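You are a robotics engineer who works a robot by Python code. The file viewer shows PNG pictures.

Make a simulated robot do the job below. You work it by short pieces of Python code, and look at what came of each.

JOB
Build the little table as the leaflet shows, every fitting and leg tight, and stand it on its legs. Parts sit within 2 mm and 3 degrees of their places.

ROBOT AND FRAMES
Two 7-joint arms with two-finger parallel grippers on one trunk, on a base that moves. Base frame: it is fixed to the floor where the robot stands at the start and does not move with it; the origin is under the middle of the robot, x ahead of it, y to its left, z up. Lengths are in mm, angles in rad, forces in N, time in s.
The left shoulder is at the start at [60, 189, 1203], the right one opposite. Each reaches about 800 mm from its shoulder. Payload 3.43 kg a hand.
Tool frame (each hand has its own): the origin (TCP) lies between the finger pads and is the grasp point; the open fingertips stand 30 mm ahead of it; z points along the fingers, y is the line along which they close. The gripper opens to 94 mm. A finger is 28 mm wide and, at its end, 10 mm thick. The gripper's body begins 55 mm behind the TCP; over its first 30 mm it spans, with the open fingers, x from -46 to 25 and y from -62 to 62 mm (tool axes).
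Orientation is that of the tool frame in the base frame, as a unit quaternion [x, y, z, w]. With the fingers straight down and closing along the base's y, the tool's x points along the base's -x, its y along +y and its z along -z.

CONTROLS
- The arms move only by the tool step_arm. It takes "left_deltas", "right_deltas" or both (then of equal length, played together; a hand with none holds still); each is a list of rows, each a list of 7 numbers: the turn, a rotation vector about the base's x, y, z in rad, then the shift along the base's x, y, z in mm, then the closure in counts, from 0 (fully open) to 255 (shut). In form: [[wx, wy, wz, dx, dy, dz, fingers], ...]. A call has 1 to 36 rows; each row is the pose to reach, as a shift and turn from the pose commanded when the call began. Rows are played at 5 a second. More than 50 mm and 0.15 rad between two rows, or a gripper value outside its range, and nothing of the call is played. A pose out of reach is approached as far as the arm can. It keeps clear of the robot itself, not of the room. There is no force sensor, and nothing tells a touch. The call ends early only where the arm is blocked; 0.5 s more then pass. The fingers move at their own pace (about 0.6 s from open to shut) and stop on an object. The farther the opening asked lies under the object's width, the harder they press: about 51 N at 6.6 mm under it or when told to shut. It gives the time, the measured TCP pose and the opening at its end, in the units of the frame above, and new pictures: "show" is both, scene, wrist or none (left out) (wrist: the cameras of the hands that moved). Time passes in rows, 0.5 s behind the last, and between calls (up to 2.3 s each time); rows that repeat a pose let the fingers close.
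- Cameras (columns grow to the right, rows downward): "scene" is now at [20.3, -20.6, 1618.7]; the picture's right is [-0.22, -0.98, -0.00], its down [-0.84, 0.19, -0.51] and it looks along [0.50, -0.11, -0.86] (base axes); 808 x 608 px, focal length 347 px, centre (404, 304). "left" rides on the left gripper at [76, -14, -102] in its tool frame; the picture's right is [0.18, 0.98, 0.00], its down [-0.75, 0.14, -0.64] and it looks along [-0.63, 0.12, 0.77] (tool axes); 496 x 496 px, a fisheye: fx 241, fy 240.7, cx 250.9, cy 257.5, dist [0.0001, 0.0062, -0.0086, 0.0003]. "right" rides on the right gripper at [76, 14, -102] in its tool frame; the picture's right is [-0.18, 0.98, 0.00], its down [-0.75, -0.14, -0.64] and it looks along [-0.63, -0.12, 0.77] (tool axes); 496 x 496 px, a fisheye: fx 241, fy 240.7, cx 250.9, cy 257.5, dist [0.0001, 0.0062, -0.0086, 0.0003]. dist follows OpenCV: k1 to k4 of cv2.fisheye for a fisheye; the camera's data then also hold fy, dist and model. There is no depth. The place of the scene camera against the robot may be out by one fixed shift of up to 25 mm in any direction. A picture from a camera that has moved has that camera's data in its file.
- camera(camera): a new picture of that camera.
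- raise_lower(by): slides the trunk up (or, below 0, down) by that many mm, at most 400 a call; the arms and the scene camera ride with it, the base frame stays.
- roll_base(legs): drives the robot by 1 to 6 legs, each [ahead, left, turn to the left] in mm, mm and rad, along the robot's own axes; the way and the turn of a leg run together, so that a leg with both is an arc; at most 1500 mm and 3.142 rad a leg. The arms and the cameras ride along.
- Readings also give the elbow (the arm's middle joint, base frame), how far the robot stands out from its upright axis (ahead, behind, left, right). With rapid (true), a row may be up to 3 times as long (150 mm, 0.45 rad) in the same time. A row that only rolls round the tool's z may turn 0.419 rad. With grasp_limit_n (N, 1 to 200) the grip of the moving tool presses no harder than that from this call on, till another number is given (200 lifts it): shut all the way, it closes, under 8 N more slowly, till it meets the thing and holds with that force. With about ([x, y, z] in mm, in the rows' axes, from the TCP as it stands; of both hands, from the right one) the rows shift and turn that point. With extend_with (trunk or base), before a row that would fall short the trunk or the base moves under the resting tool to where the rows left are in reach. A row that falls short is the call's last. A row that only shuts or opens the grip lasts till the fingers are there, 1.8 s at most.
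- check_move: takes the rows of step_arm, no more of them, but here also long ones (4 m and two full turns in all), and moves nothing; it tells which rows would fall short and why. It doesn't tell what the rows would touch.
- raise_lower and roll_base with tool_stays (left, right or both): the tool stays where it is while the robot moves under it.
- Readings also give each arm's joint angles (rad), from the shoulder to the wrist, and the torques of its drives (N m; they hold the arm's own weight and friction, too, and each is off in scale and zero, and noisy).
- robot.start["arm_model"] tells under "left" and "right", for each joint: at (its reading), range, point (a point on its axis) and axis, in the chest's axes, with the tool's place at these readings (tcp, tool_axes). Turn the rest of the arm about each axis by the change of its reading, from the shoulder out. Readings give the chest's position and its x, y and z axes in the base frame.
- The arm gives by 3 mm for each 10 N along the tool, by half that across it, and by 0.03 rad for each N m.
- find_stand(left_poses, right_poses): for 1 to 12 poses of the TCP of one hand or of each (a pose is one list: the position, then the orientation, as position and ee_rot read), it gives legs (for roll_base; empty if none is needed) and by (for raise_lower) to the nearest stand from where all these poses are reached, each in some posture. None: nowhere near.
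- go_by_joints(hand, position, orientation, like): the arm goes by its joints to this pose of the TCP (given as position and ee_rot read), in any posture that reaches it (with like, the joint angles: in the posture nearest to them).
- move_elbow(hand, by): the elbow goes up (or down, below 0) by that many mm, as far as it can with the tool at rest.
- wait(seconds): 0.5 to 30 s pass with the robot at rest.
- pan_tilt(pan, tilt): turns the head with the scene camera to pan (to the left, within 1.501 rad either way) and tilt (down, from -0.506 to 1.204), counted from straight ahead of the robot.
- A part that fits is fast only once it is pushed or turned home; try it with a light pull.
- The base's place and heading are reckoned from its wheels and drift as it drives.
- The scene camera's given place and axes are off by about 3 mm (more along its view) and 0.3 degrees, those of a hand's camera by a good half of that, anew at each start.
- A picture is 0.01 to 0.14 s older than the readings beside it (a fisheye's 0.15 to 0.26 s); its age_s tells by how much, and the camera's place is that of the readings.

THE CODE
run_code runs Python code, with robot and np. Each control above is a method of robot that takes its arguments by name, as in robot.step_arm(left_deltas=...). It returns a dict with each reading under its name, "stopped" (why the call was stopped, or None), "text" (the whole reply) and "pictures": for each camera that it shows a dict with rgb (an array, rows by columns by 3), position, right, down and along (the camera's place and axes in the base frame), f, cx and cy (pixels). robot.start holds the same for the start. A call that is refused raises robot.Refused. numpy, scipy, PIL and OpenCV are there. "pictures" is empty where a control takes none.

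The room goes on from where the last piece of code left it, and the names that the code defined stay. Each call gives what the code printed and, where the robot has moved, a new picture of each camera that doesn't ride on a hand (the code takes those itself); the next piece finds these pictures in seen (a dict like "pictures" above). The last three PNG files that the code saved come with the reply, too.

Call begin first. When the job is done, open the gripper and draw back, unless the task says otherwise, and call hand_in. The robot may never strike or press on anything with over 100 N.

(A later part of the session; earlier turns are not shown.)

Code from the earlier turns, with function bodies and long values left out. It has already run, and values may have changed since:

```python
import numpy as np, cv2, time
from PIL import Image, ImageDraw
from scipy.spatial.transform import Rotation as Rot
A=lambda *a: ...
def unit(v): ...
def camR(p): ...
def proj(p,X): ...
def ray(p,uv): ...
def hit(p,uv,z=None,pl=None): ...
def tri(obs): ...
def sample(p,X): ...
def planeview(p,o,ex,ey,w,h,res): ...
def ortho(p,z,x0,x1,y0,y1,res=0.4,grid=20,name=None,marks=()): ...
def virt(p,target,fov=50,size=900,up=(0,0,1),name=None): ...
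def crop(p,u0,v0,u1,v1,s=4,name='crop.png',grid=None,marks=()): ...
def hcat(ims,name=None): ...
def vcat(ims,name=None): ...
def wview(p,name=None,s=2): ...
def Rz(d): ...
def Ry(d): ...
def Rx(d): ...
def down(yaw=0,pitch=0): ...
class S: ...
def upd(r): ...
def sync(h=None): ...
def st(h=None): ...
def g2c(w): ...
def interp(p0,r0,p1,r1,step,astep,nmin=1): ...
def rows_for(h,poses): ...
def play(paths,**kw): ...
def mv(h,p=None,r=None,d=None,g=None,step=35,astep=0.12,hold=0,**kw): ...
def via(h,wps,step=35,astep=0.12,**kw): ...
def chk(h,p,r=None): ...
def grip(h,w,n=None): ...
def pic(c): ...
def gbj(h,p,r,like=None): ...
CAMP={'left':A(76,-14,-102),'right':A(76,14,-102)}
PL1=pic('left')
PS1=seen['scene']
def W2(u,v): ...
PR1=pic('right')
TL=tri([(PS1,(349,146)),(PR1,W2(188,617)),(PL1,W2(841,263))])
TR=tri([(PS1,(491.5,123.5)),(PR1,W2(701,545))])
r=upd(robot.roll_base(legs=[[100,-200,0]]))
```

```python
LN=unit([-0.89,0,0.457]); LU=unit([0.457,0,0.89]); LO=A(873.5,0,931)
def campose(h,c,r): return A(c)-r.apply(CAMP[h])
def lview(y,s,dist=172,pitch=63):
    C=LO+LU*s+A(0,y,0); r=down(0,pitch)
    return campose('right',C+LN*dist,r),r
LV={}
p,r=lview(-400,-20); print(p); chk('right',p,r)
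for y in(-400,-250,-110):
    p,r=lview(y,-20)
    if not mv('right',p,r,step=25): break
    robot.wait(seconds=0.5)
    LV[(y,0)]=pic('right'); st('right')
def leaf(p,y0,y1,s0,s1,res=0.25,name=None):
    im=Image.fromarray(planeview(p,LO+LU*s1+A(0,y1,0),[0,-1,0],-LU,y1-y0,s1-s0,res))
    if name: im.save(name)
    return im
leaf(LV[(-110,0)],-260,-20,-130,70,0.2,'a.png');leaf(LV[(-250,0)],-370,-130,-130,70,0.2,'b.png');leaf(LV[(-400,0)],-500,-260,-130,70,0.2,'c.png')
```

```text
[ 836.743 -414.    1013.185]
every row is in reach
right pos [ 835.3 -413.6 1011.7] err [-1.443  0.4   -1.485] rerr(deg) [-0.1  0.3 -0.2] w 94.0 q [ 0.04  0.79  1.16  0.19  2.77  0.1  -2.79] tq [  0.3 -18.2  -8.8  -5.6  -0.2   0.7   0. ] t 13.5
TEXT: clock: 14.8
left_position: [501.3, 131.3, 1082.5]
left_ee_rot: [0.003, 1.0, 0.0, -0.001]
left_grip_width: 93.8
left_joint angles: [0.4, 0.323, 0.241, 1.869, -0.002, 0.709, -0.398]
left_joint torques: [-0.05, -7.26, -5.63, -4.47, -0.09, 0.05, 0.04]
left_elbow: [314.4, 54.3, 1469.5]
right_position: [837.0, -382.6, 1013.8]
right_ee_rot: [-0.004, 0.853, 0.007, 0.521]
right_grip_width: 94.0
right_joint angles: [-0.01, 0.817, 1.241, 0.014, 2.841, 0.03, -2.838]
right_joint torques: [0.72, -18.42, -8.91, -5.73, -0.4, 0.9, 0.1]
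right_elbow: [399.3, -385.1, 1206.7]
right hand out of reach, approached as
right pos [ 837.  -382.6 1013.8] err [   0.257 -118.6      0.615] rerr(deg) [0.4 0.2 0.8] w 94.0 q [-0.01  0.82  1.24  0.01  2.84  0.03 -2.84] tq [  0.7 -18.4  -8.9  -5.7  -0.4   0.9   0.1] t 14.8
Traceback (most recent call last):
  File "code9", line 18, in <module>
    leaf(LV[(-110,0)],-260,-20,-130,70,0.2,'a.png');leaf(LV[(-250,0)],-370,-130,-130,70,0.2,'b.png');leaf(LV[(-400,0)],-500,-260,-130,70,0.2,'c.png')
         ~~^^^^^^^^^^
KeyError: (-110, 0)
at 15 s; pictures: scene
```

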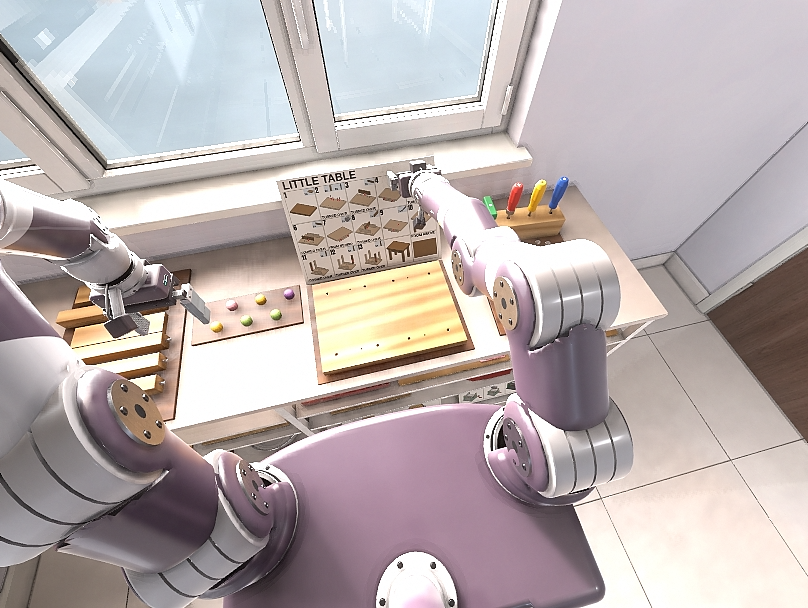

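```python
def leaf(p,y0,y1,s0,s1,res=0.25,name=None):
    im=Image.fromarray(planeview(p,LO+LU*s1+A(0,y1,0),[0,-1,0],-LU,y1-y0,s1-s0,res))
    if name: im.save(name)
    return im
leaf(LV[(-400,0)],-500,-260,-130,70,0.2,'c.png')
lib3=r'''
AM=robot.start['arm_model']
def fk_chest(h,q):
    m=AM[h]; R=np.eye(3); t=np.zeros(3); pts=[]; axs=[]
    for i in range(7):
        a=unit(m['axis'][i]); p=A(m['point'][i])
        pts.append(R@p+t); axs.append(R@a)
        Ri=Rot.from_rotvec(a*(q[i]-m['at'][i])).as_matrix()
        t=R@(p-Ri@p)+t; R=R@Ri
    return R@A(m['tcp'])+t, R@A(m['tool_axes']).T, np.array(pts), np.array(axs)
def chest():
    return A(S.last['chest position']),A(S.last['chest axes']).T
def fk(h,q,ch=None):
    c,C=ch or chest(); p,R,pts,axs=fk_chest(h,q)
    return C@p+c, Rot.from_matrix(C@R), pts@C.T+c, axs@C.T
def ik(h,p,r,q0,ch=None,it=80,mar=0.03):
    q=np.array(q0,float); lo,hi=A(AM[h]['range']).T; lo=lo+mar; hi=hi-mar; mid=(lo+hi)/2; rg=(hi-lo)/2
    for k in range(it):
        P,R,pts,axs=fk(h,q,ch)
        e=np.r_[(A(p)-P)/300,(r*R.inv()).as_rotvec()]
        if np.linalg.norm(e)<1e-4 and k>8: break
        J=np.vstack([np.cross(axs,P-pts).T/300,axs.T])
        W=np.ones(7)
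        for rep in range(3):
            Jw=J*W; Jp=Jw.T@np.linalg.inv(Jw@Jw.T+1e-3*np.eye(6))
            dq=Jp@e
            if k<it-20 and k<=8: dq=dq+W*((np.eye(7)-Jp@Jw)@(-0.3*((q-mid)/rg)**5))
            bad=((q<=lo+1e-6)&(dq<0))|((q>=hi-1e-6)&(dq>0))
            if not bad.any(): break
            W[bad]=0
        n=np.abs(dq).max()
        q=np.clip(q+dq*min(1,0.4/max(n,1e-9)),lo,hi)
    P,R,_,_=fk(h,q,ch)
    return q,float(np.linalg.norm(A(p)-P)),float(np.degrees((r*R.inv()).magnitude()))
'''
open('lib3.py','w').write(lib3); exec(lib3)
for h in('left','right'):
    P,R,pts,_=fk(h,S.q[h]); print(h,P-S.pos[h],np.degrees((R*S.rot[h].inv()).as_rotvec()))
mv('right',[650,-400,1080],down(0,63)); st('right')
for y in(-400,-250,-110):
    p,r=lview(y,-20); print(y,ik('right',p,r,[0,0.7,0.5,1.2,0,-0.4,0]),ik('left',p,r,[0,0.7,0.5,1.2,0,-0.4,0]))
```

```text
left [-1.452  1.134 -0.512] [-0.053 -0.004  0.103]
right [-1.259  1.138  1.488] [-0.159 -0.034 -0.131]
TEXT: clock: 15.6
left_position: [501.3, 131.6, 1080.1]
left_ee_rot: [0.003, 1.0, 0.0, -0.002]
left_grip_width: 93.8
left_joint angles: [0.398, 0.326, 0.239, 1.866, -0.002, 0.71, -0.396]
left_joint torques: [-0.36, -7.16, -5.7, -4.69, -0.09, 0.02, 0.06]
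left_elbow: [315.0, 53.5, 1468.5]
right_position: [782.2, -388.3, 1031.2]
right_ee_rot: [-0.005, 0.853, 0.007, 0.521]
right_grip_width: 94.0
right_joint angles: [0.002, 0.463, 1.634, 0.019, 2.864, 0.073, -2.868]
right_joint torques: [0.55, -15.3, -8.61, -5.54, -0.36, 0.79, 0.12]
right_elbow: [347.3, -391.5, 1234.9]
right hand out of reach, approached
right pos [ 782.2 -388.3 1031.2] err [132.2  11.7 -48.8] rerr(deg) [0.4 0.2 0.9] w 94.0 q [ 0.    0.46  1.63  0.02  2.86  0.07 -2.87] tq [  0.6 -15.3  -8.6  -5.5  -0.4   0.8   0.1] t 15.6
right pos [ 782.2 -388.3 1031.2] err [0. 0. 0.] rerr(deg) [0. 0. 0.] w 94.0 q [ 0.    0.46  1.63  0.02  2.86  0.07 -2.87] tq [  0.6 -15.3  -8.6  -5.5  -0.4   0.8   0.1] t 15.6
-400 (array([ 0.051,  0.954,  0.458,  1.014, -0.134, -0.387,  0.1  ]), 7.70970845782472e-05, 2.2238195217009487e-06) (array([-0.683,  1.918, -0.419,  0.252,  2.236, -0.642, -1.997]), 52.53335707342364, 6.654862637018604)
-250 (array([-0.247,  1.028,  0.378,  0.976,  0.596, -0.39 , -0.446]), 0.00025603160132631496, 2.828169857399436e-05) (array([-0.473,  1.327,  0.057,  0.819,  1.327, -0.437, -1.074]), 0.0201804900356634, 0.003171207652137671)
-110 (array([-0.492,  1.363,  0.028,  0.784,  1.395, -0.437, -1.139]), 0.001988051873431245, 0.00032096486471347706) (array([-0.225,  1.009,  0.396,  0.986,  0.558, -0.395, -0.419]), 0.00019079543919196286, 1.7822621865347926e-05)
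at 16 s; pictures: scene, c.png
```

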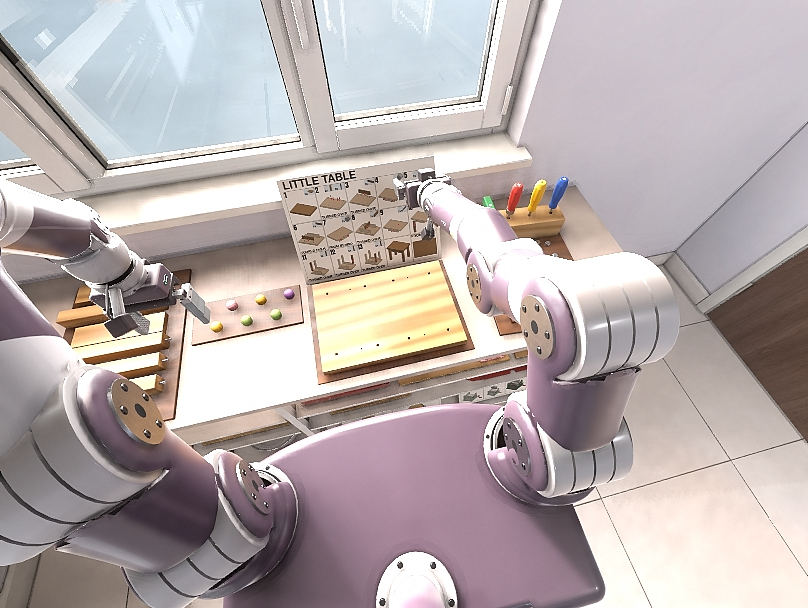

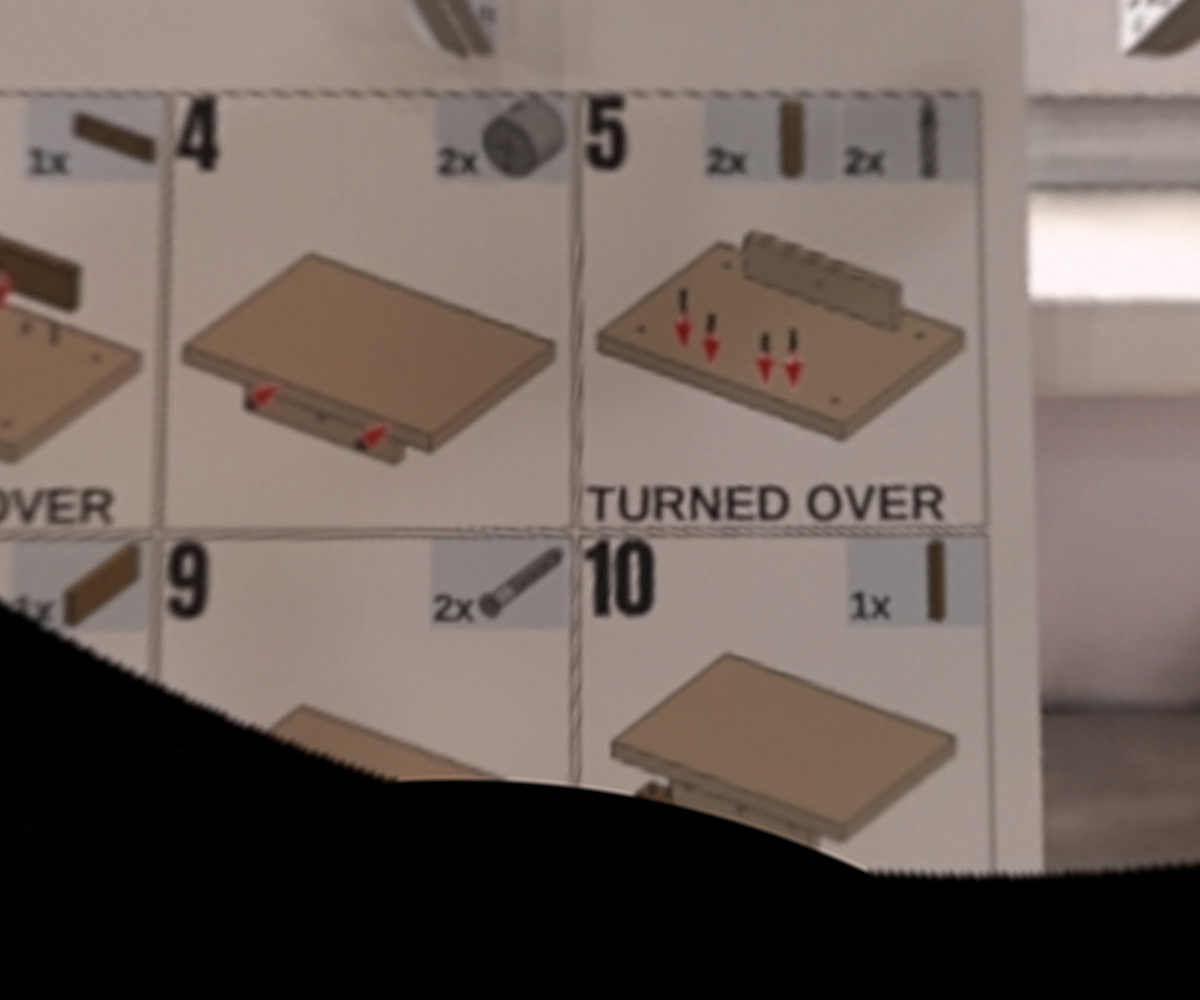

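```python
p=A(680,-400,1100); r=down(0,50)
q,e,ea=ik('right',p,r,[0,0.3,0.6,1.4,0,-0.1,0]); print(q,e,ea)
for t in np.linspace(0,1,6): print(fk('right',S.q['right']*(1-t)+q*t)[0])
o=gbj('right',p,r,q); st('right')
```

```text
[ 0.033  0.232  0.647  1.655 -0.115 -0.267  0.088] 0.011633190758828784 0.0007048532458229298
[ 781.553 -386.608 1032.726]
[ 771.605 -393.69  1021.294]
[ 755.061 -410.805 1026.693]
[ 736.88  -424.763 1048.291]
[ 715.092 -422.821 1076.859]
[ 680.008 -400.002 1099.991]
right pos [ 677.9 -399.4 1099.4] err [-2.1  0.6 -0.6] rerr(deg) [-0.   0.3  0.1] w 94.0 q [ 0.03  0.15  0.88  1.49 -0.1  -0.25  0.08] tq [  1.  -14.   -9.5  -5.1  -0.3  -1.2   0.1] t 19.0
at 19 s; pictures: scene
```

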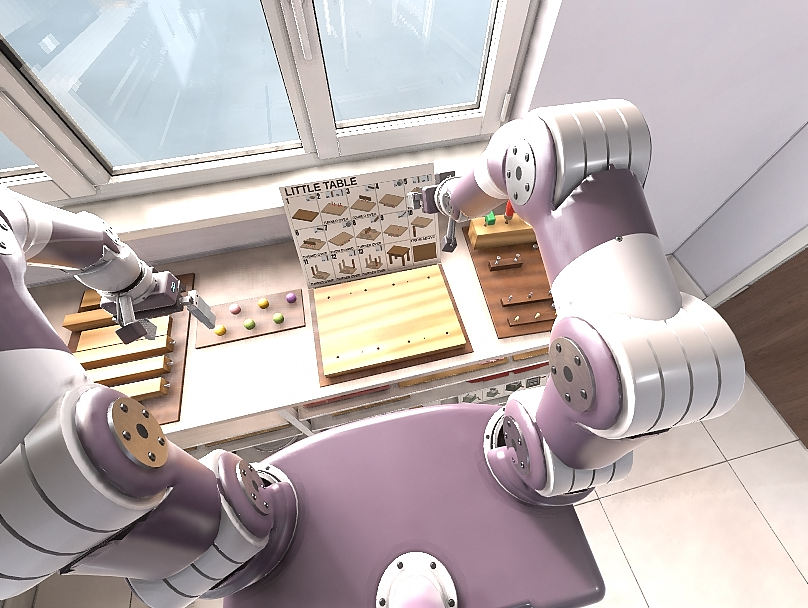

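```python
r=upd(robot.raise_lower(by=-60)); sync(); print(S.last['chest position'])
ok=True
for row,s,ys in [(0,-5,(-290,-205,-125)),(1,-90,(-125,-205,-290,-385)),(2,-170,(-385,-290,-205,-125))]:
    for y in ys:
        p,r=lview(y,s,168,60)
        ok=mv('right',p,r,step=25,hold=1)
        if not ok: break
        LV[(y,row)]=pic('right'); print(row,y,S.q['right'].round(2))
    if not ok: break
hcat([leaf(LV[(-125,0)],-205,-40,-45,62,0.13),],'a.png')
leaf(LV[(-205,0)],-290,-125,-45,62,0.13,'b.png')
leaf(LV[(-290,0)],-372,-207,-45,62,0.13,'c.png')
```

```text
[100.5, -198.4, 1166.6]
0 -290 [-0.17  0.93  0.37  0.98  0.7  -0.23 -0.6 ]
0 -205 [-0.33  1.14  0.05  1.04  1.2  -0.3  -1.02]
0 -125 [-0.46  1.36 -0.15  0.87  1.72 -0.4  -1.49]
1 -125 [-0.49  1.3   0.07  0.96  1.18 -0.46 -0.88]
1 -205 [-0.35  1.1   0.28  1.08  0.75 -0.45 -0.52]
1 -290 [-0.18  0.99  0.42  1.12  0.36 -0.45 -0.24]
1 -385 [ 0.02  0.95  0.47  1.13 -0.04 -0.45  0.03]
2 -385 [ 0.02  1.04  0.55  1.12 -0.03 -0.63  0.01]
2 -290 [-0.2   1.07  0.52  1.1   0.3  -0.61 -0.15]
2 -205 [-0.38  1.17  0.43  1.03  0.62 -0.58 -0.34]
2 -125 [-0.52  1.33  0.25  0.92  0.97 -0.55 -0.61]
at 37 s; pictures: scene, a.png, b.png, c.png
```

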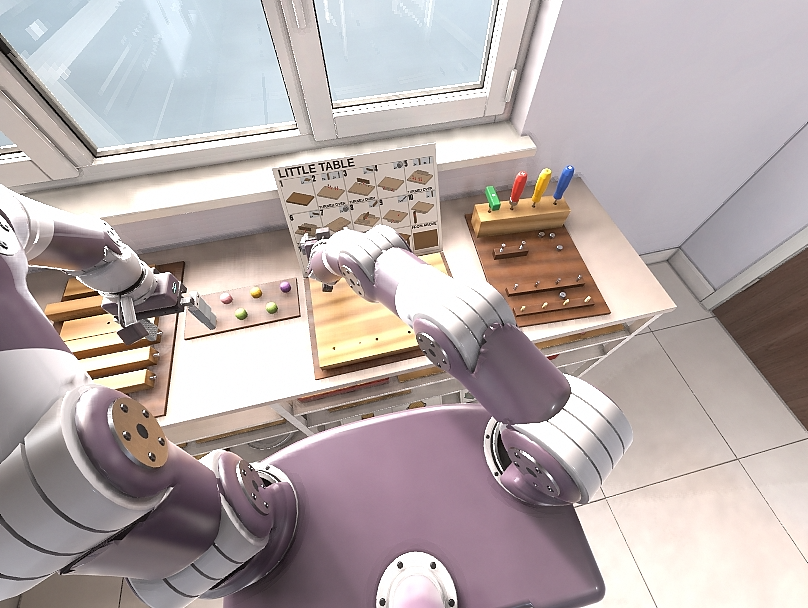

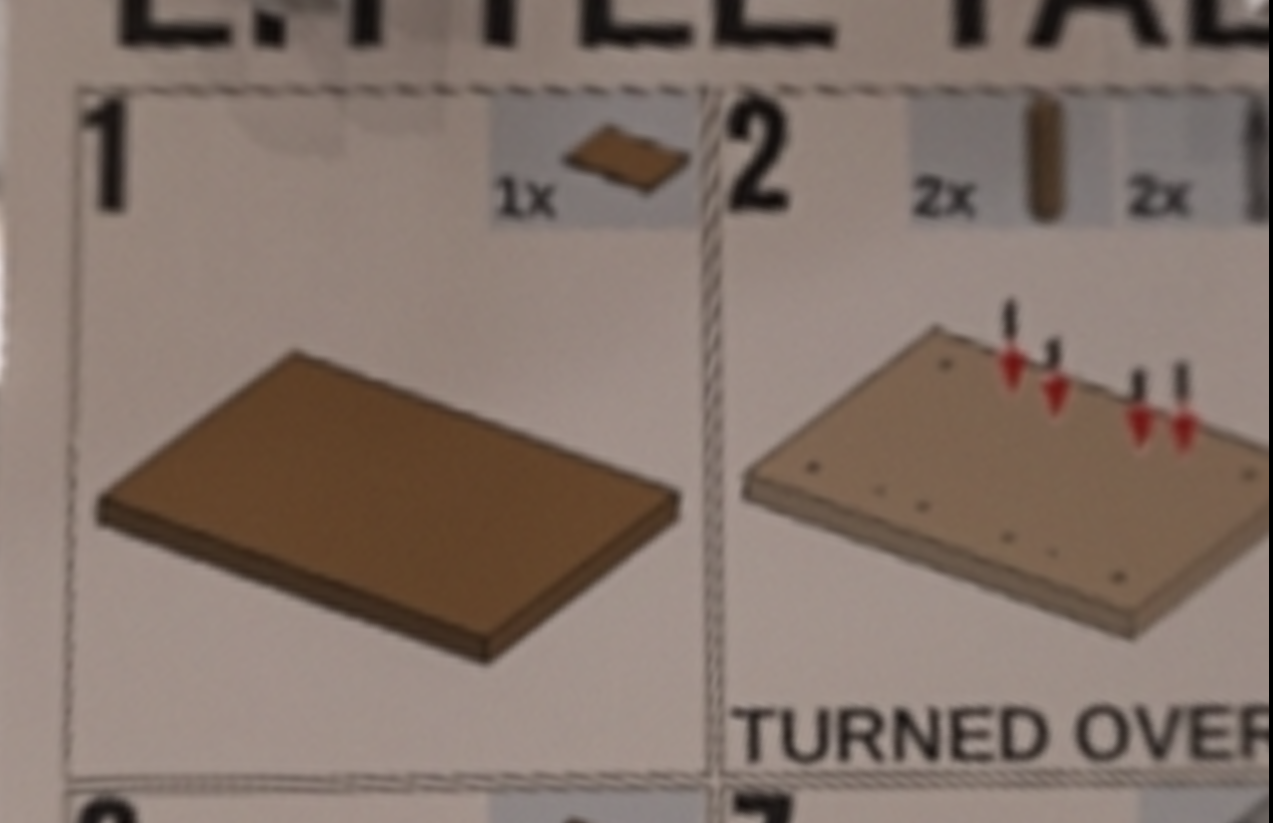

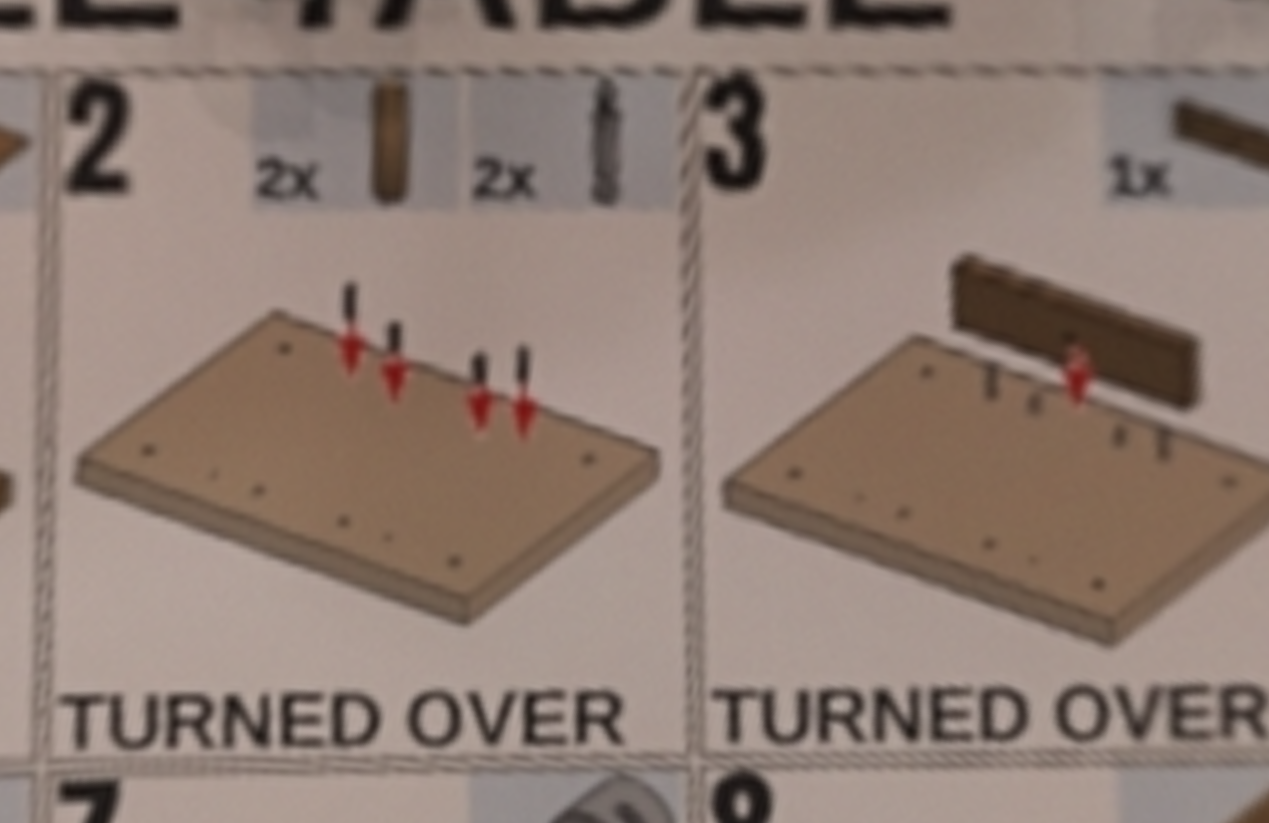

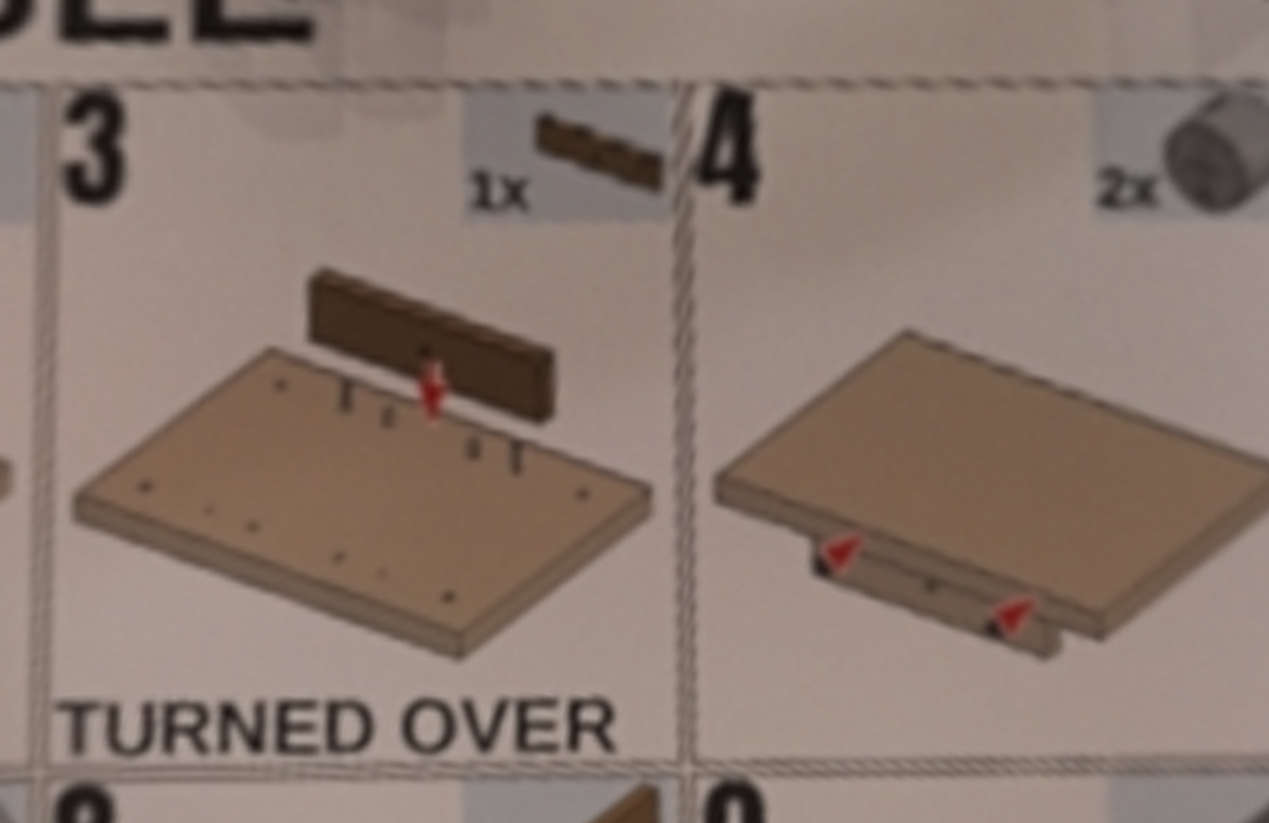

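```python
def enh(im,g=1.5):
    a=np.asarray(im).astype(np.float32); b=cv2.GaussianBlur(a,(0,0),4); a=(a+0.8*(a-b))*g
    return Image.fromarray(np.clip(a,0,255).astype(np.uint8))
enh(leaf(LV[(-125,1)],-215,-40,-130,-30,0.13)).save('a.png')
enh(leaf(LV[(-290,1)],-378,-203,-130,-30,0.13)).save('b.png')
enh(leaf(LV[(-385,1)],-465,-290,-130,-30,0.13)).save('c.png')
```

```text
at 37 s; pictures: a.png, b.png, c.png
```

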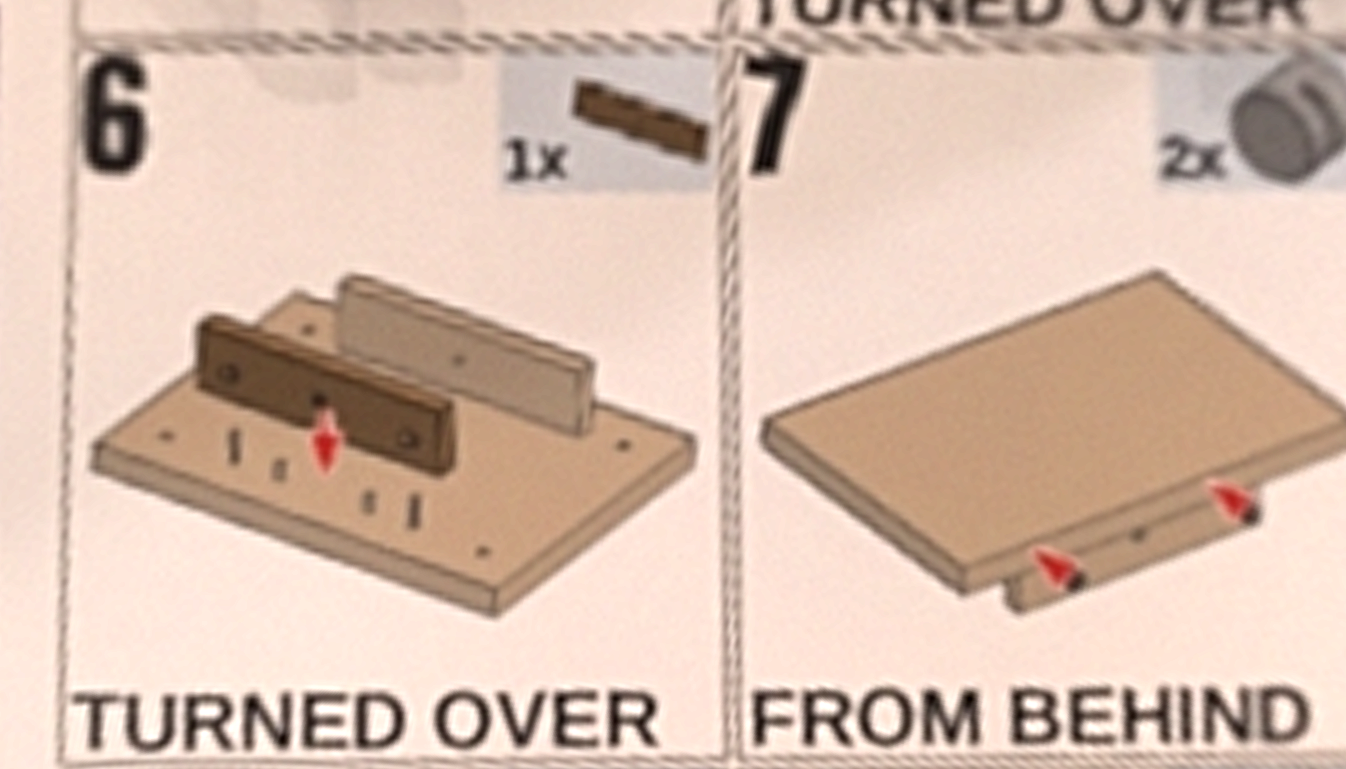

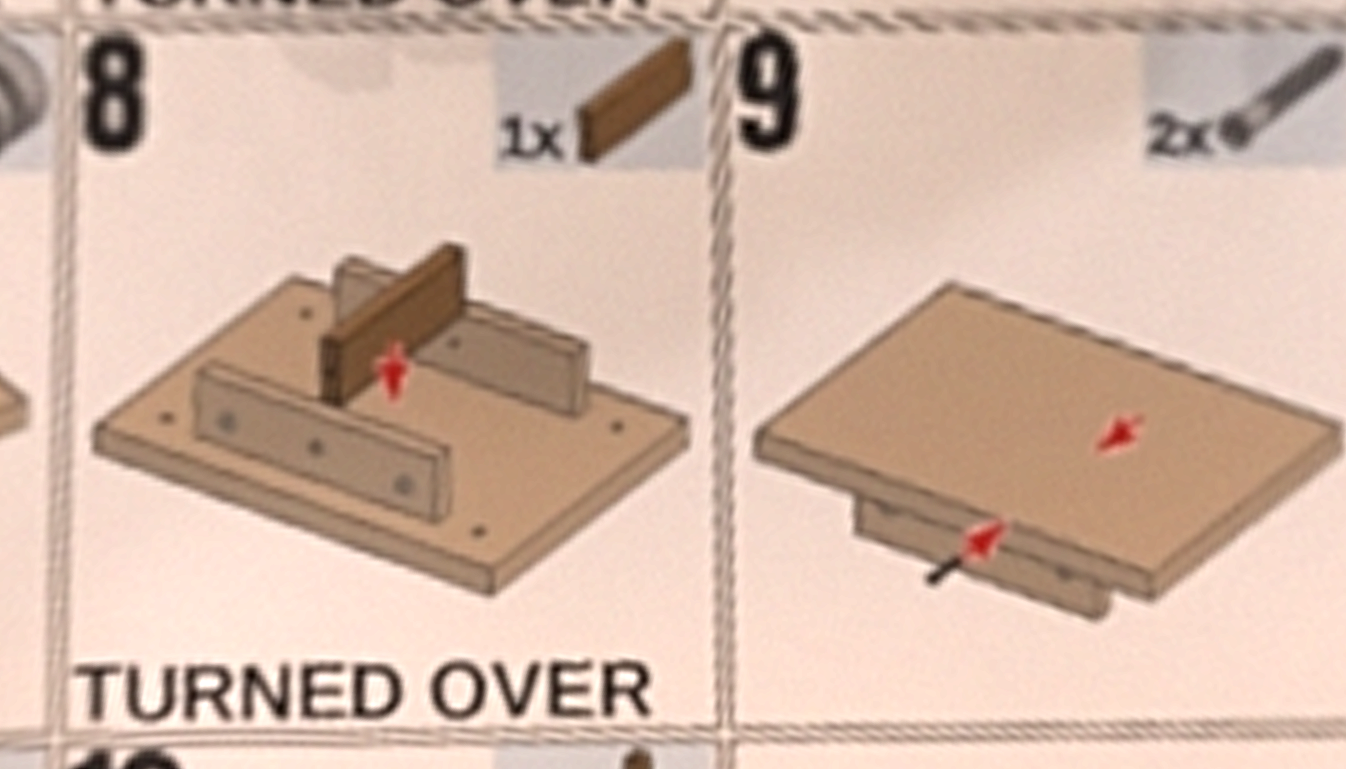

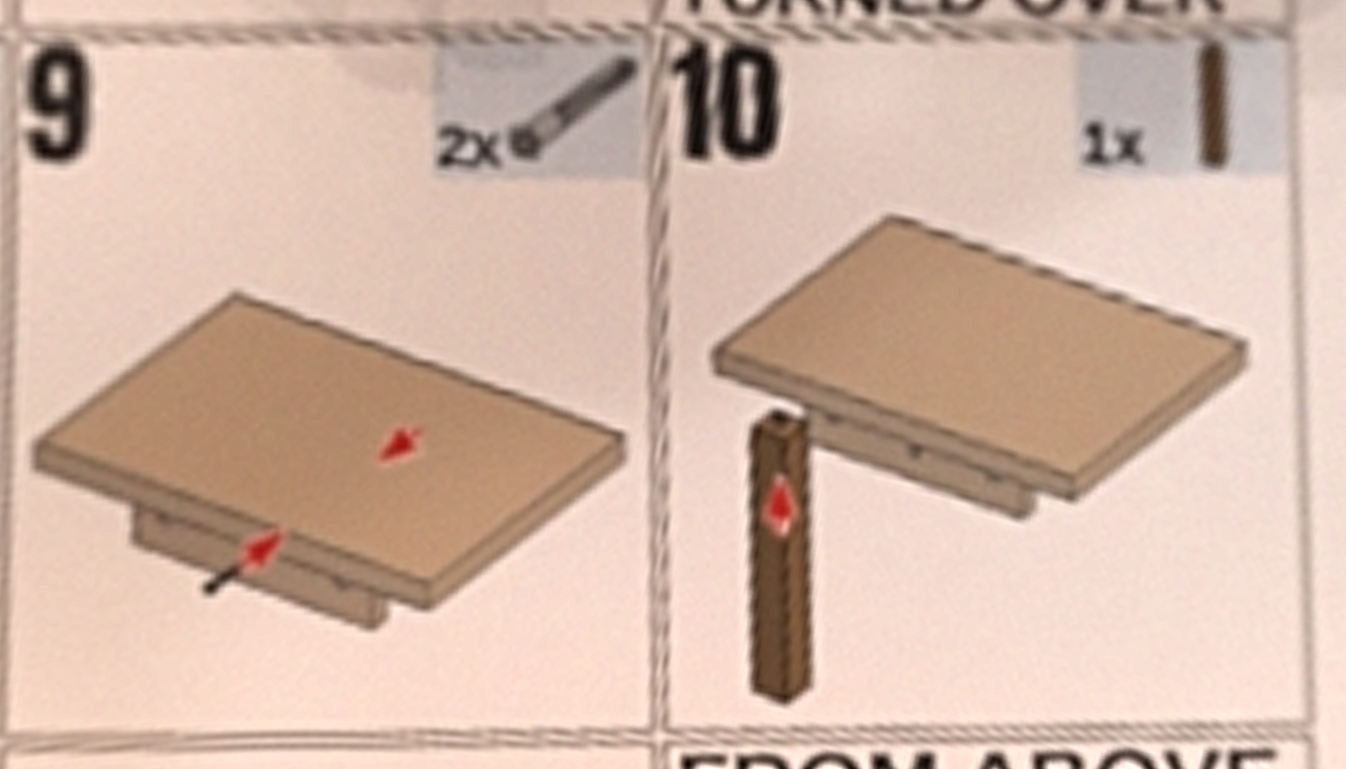

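```python
enh(leaf(LV[(-125,2)],-215,-40,-218,-115,0.13)).save('a2.png')
enh(leaf(LV[(-290,2)],-378,-203,-218,-115,0.13)).save('b2.png')
enh(leaf(LV[(-385,2)],-465,-290,-218,-115,0.13)).save('c2.png')
```

```text
at 37 s; pictures: a2.png, b2.png, c2.png
```

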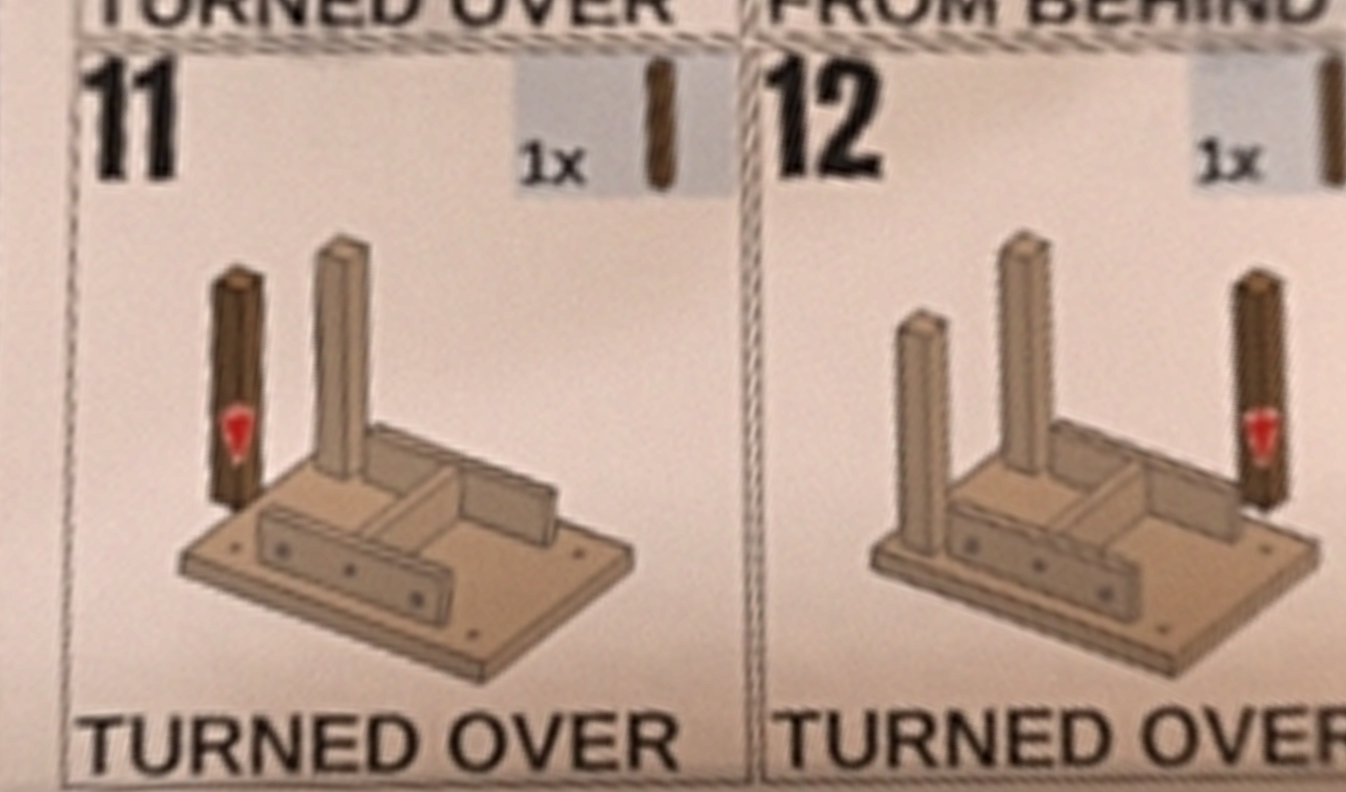

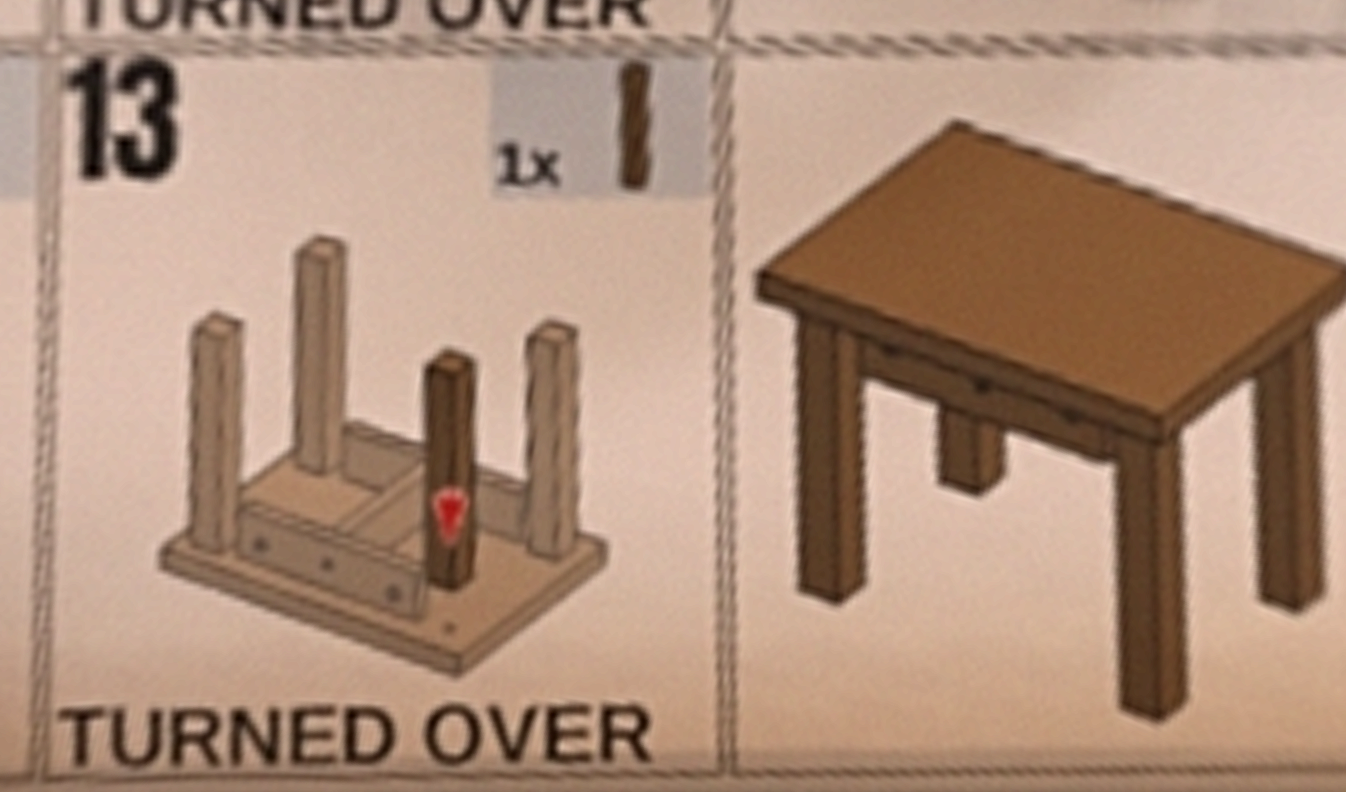

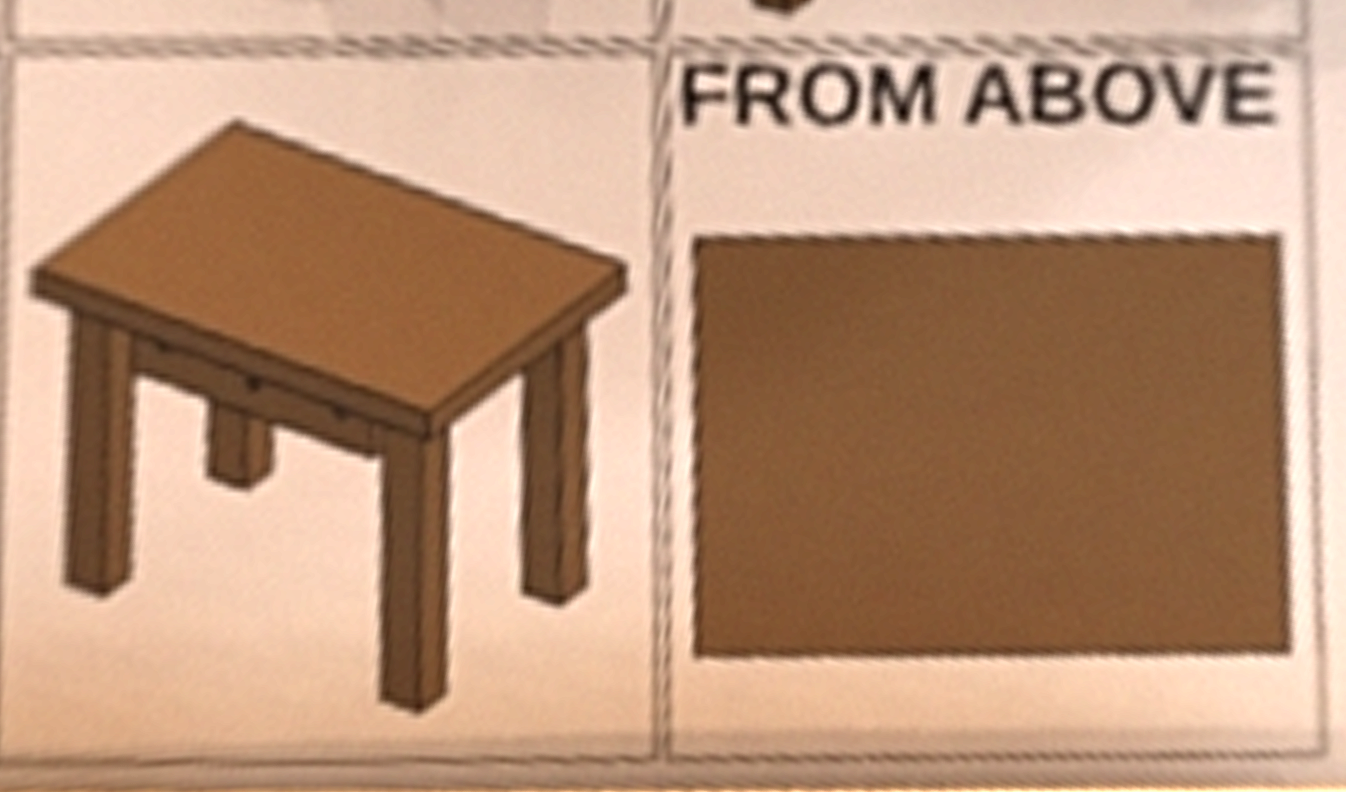

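```python
via('right',[([640,-250,960],down(0,40)),([600,-560,980],down(0,15)),([600,-740,930],down(0,15))]); st('right')
F1=pic('right'); wview(F1,'r.png')
```

```text
right pos [ 603.4 -740.9  928.8] err [ 3.4 -0.9 -1.2] rerr(deg) [0.  0.1 0. ] w 94.0 q [ 0.73  0.9   0.46  0.86  0.26  0.75 -0.9 ] tq [  0.7 -19.   -8.7  -4.5  -0.1  -0.4   0.1] t 42.6
at 43 s; pictures: scene, r.png
```

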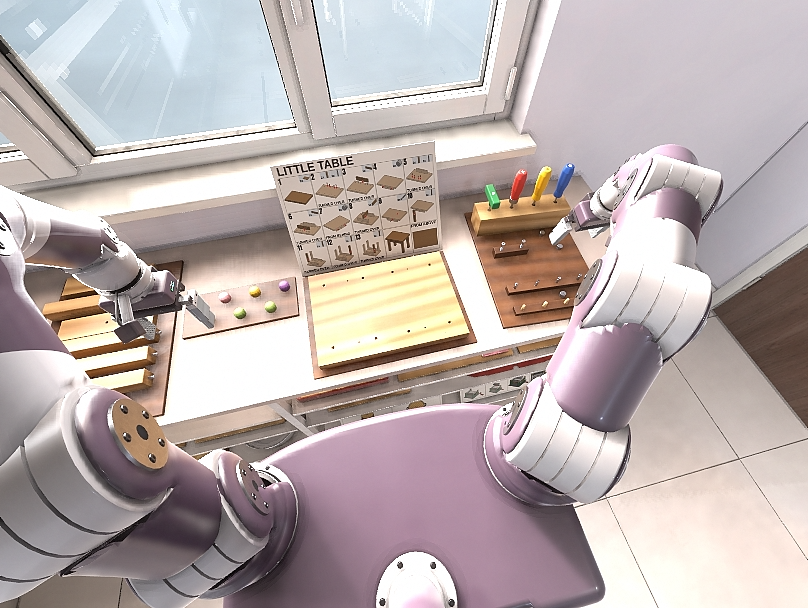

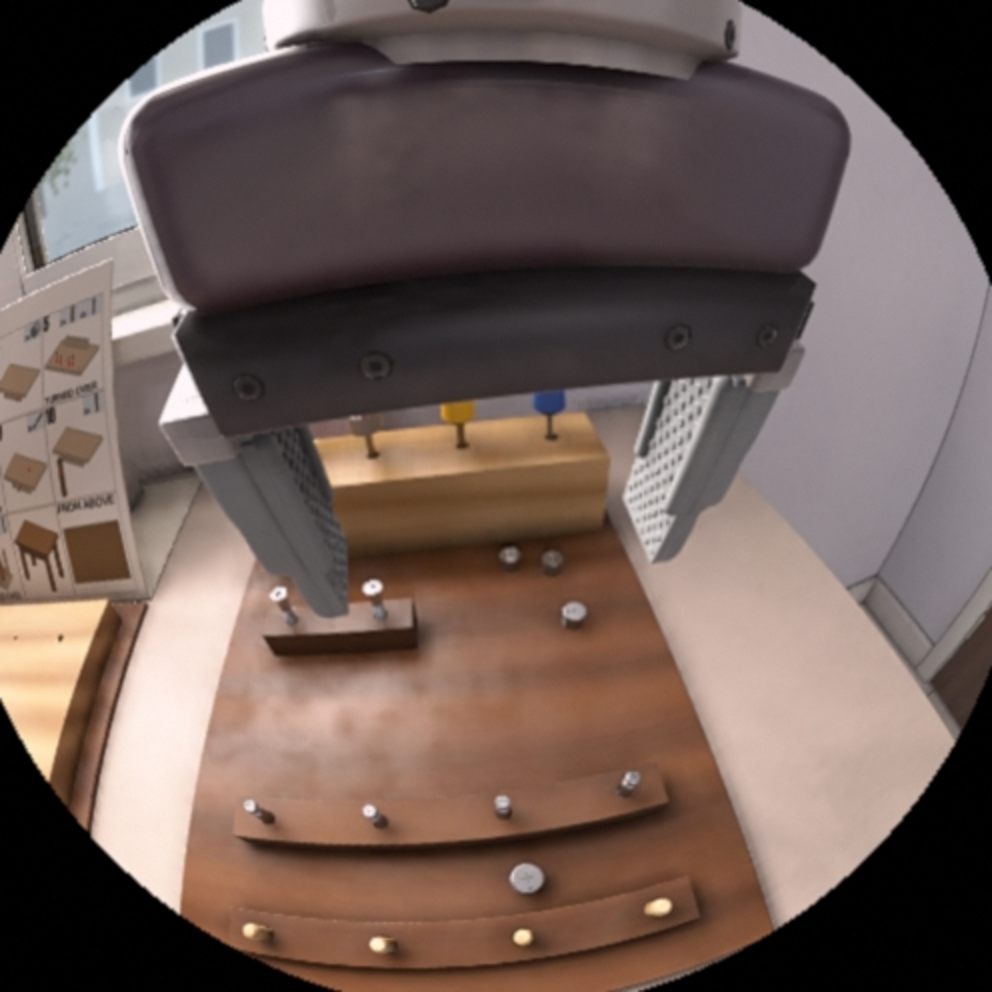

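```python
mv('right',[600,-660,900],down(0,15),hold=1); F2=pic('right')
mv('right',[540,-760,870],down(0,0),hold=1); F3=pic('right')
mv('right',[600,-740,960],down(0,45),hold=1); F4=pic('right')
mv('right',[720,-740,1080],down(0,45),hold=1); F5=pic('right'); st('right')
hcat([wview(F2,s=1.6),wview(F3,s=1.6)],'a.png'); hcat([wview(F4,s=1.6),wview(F5,s=1.6)],'b.png')
```

```text
right pos [ 721.8 -740.1 1078.9] err [ 1.8 -0.1 -1.1] rerr(deg) [-0.2 -0.  -0.3] w 94.0 q [ 0.7   0.83  0.39  0.72  0.78  0.7  -1.18] tq [  0.4 -19.4  -9.5  -5.3   0.2  -0.5   0. ] t 48.5
at 49 s; pictures: scene, a.png, b.png
```

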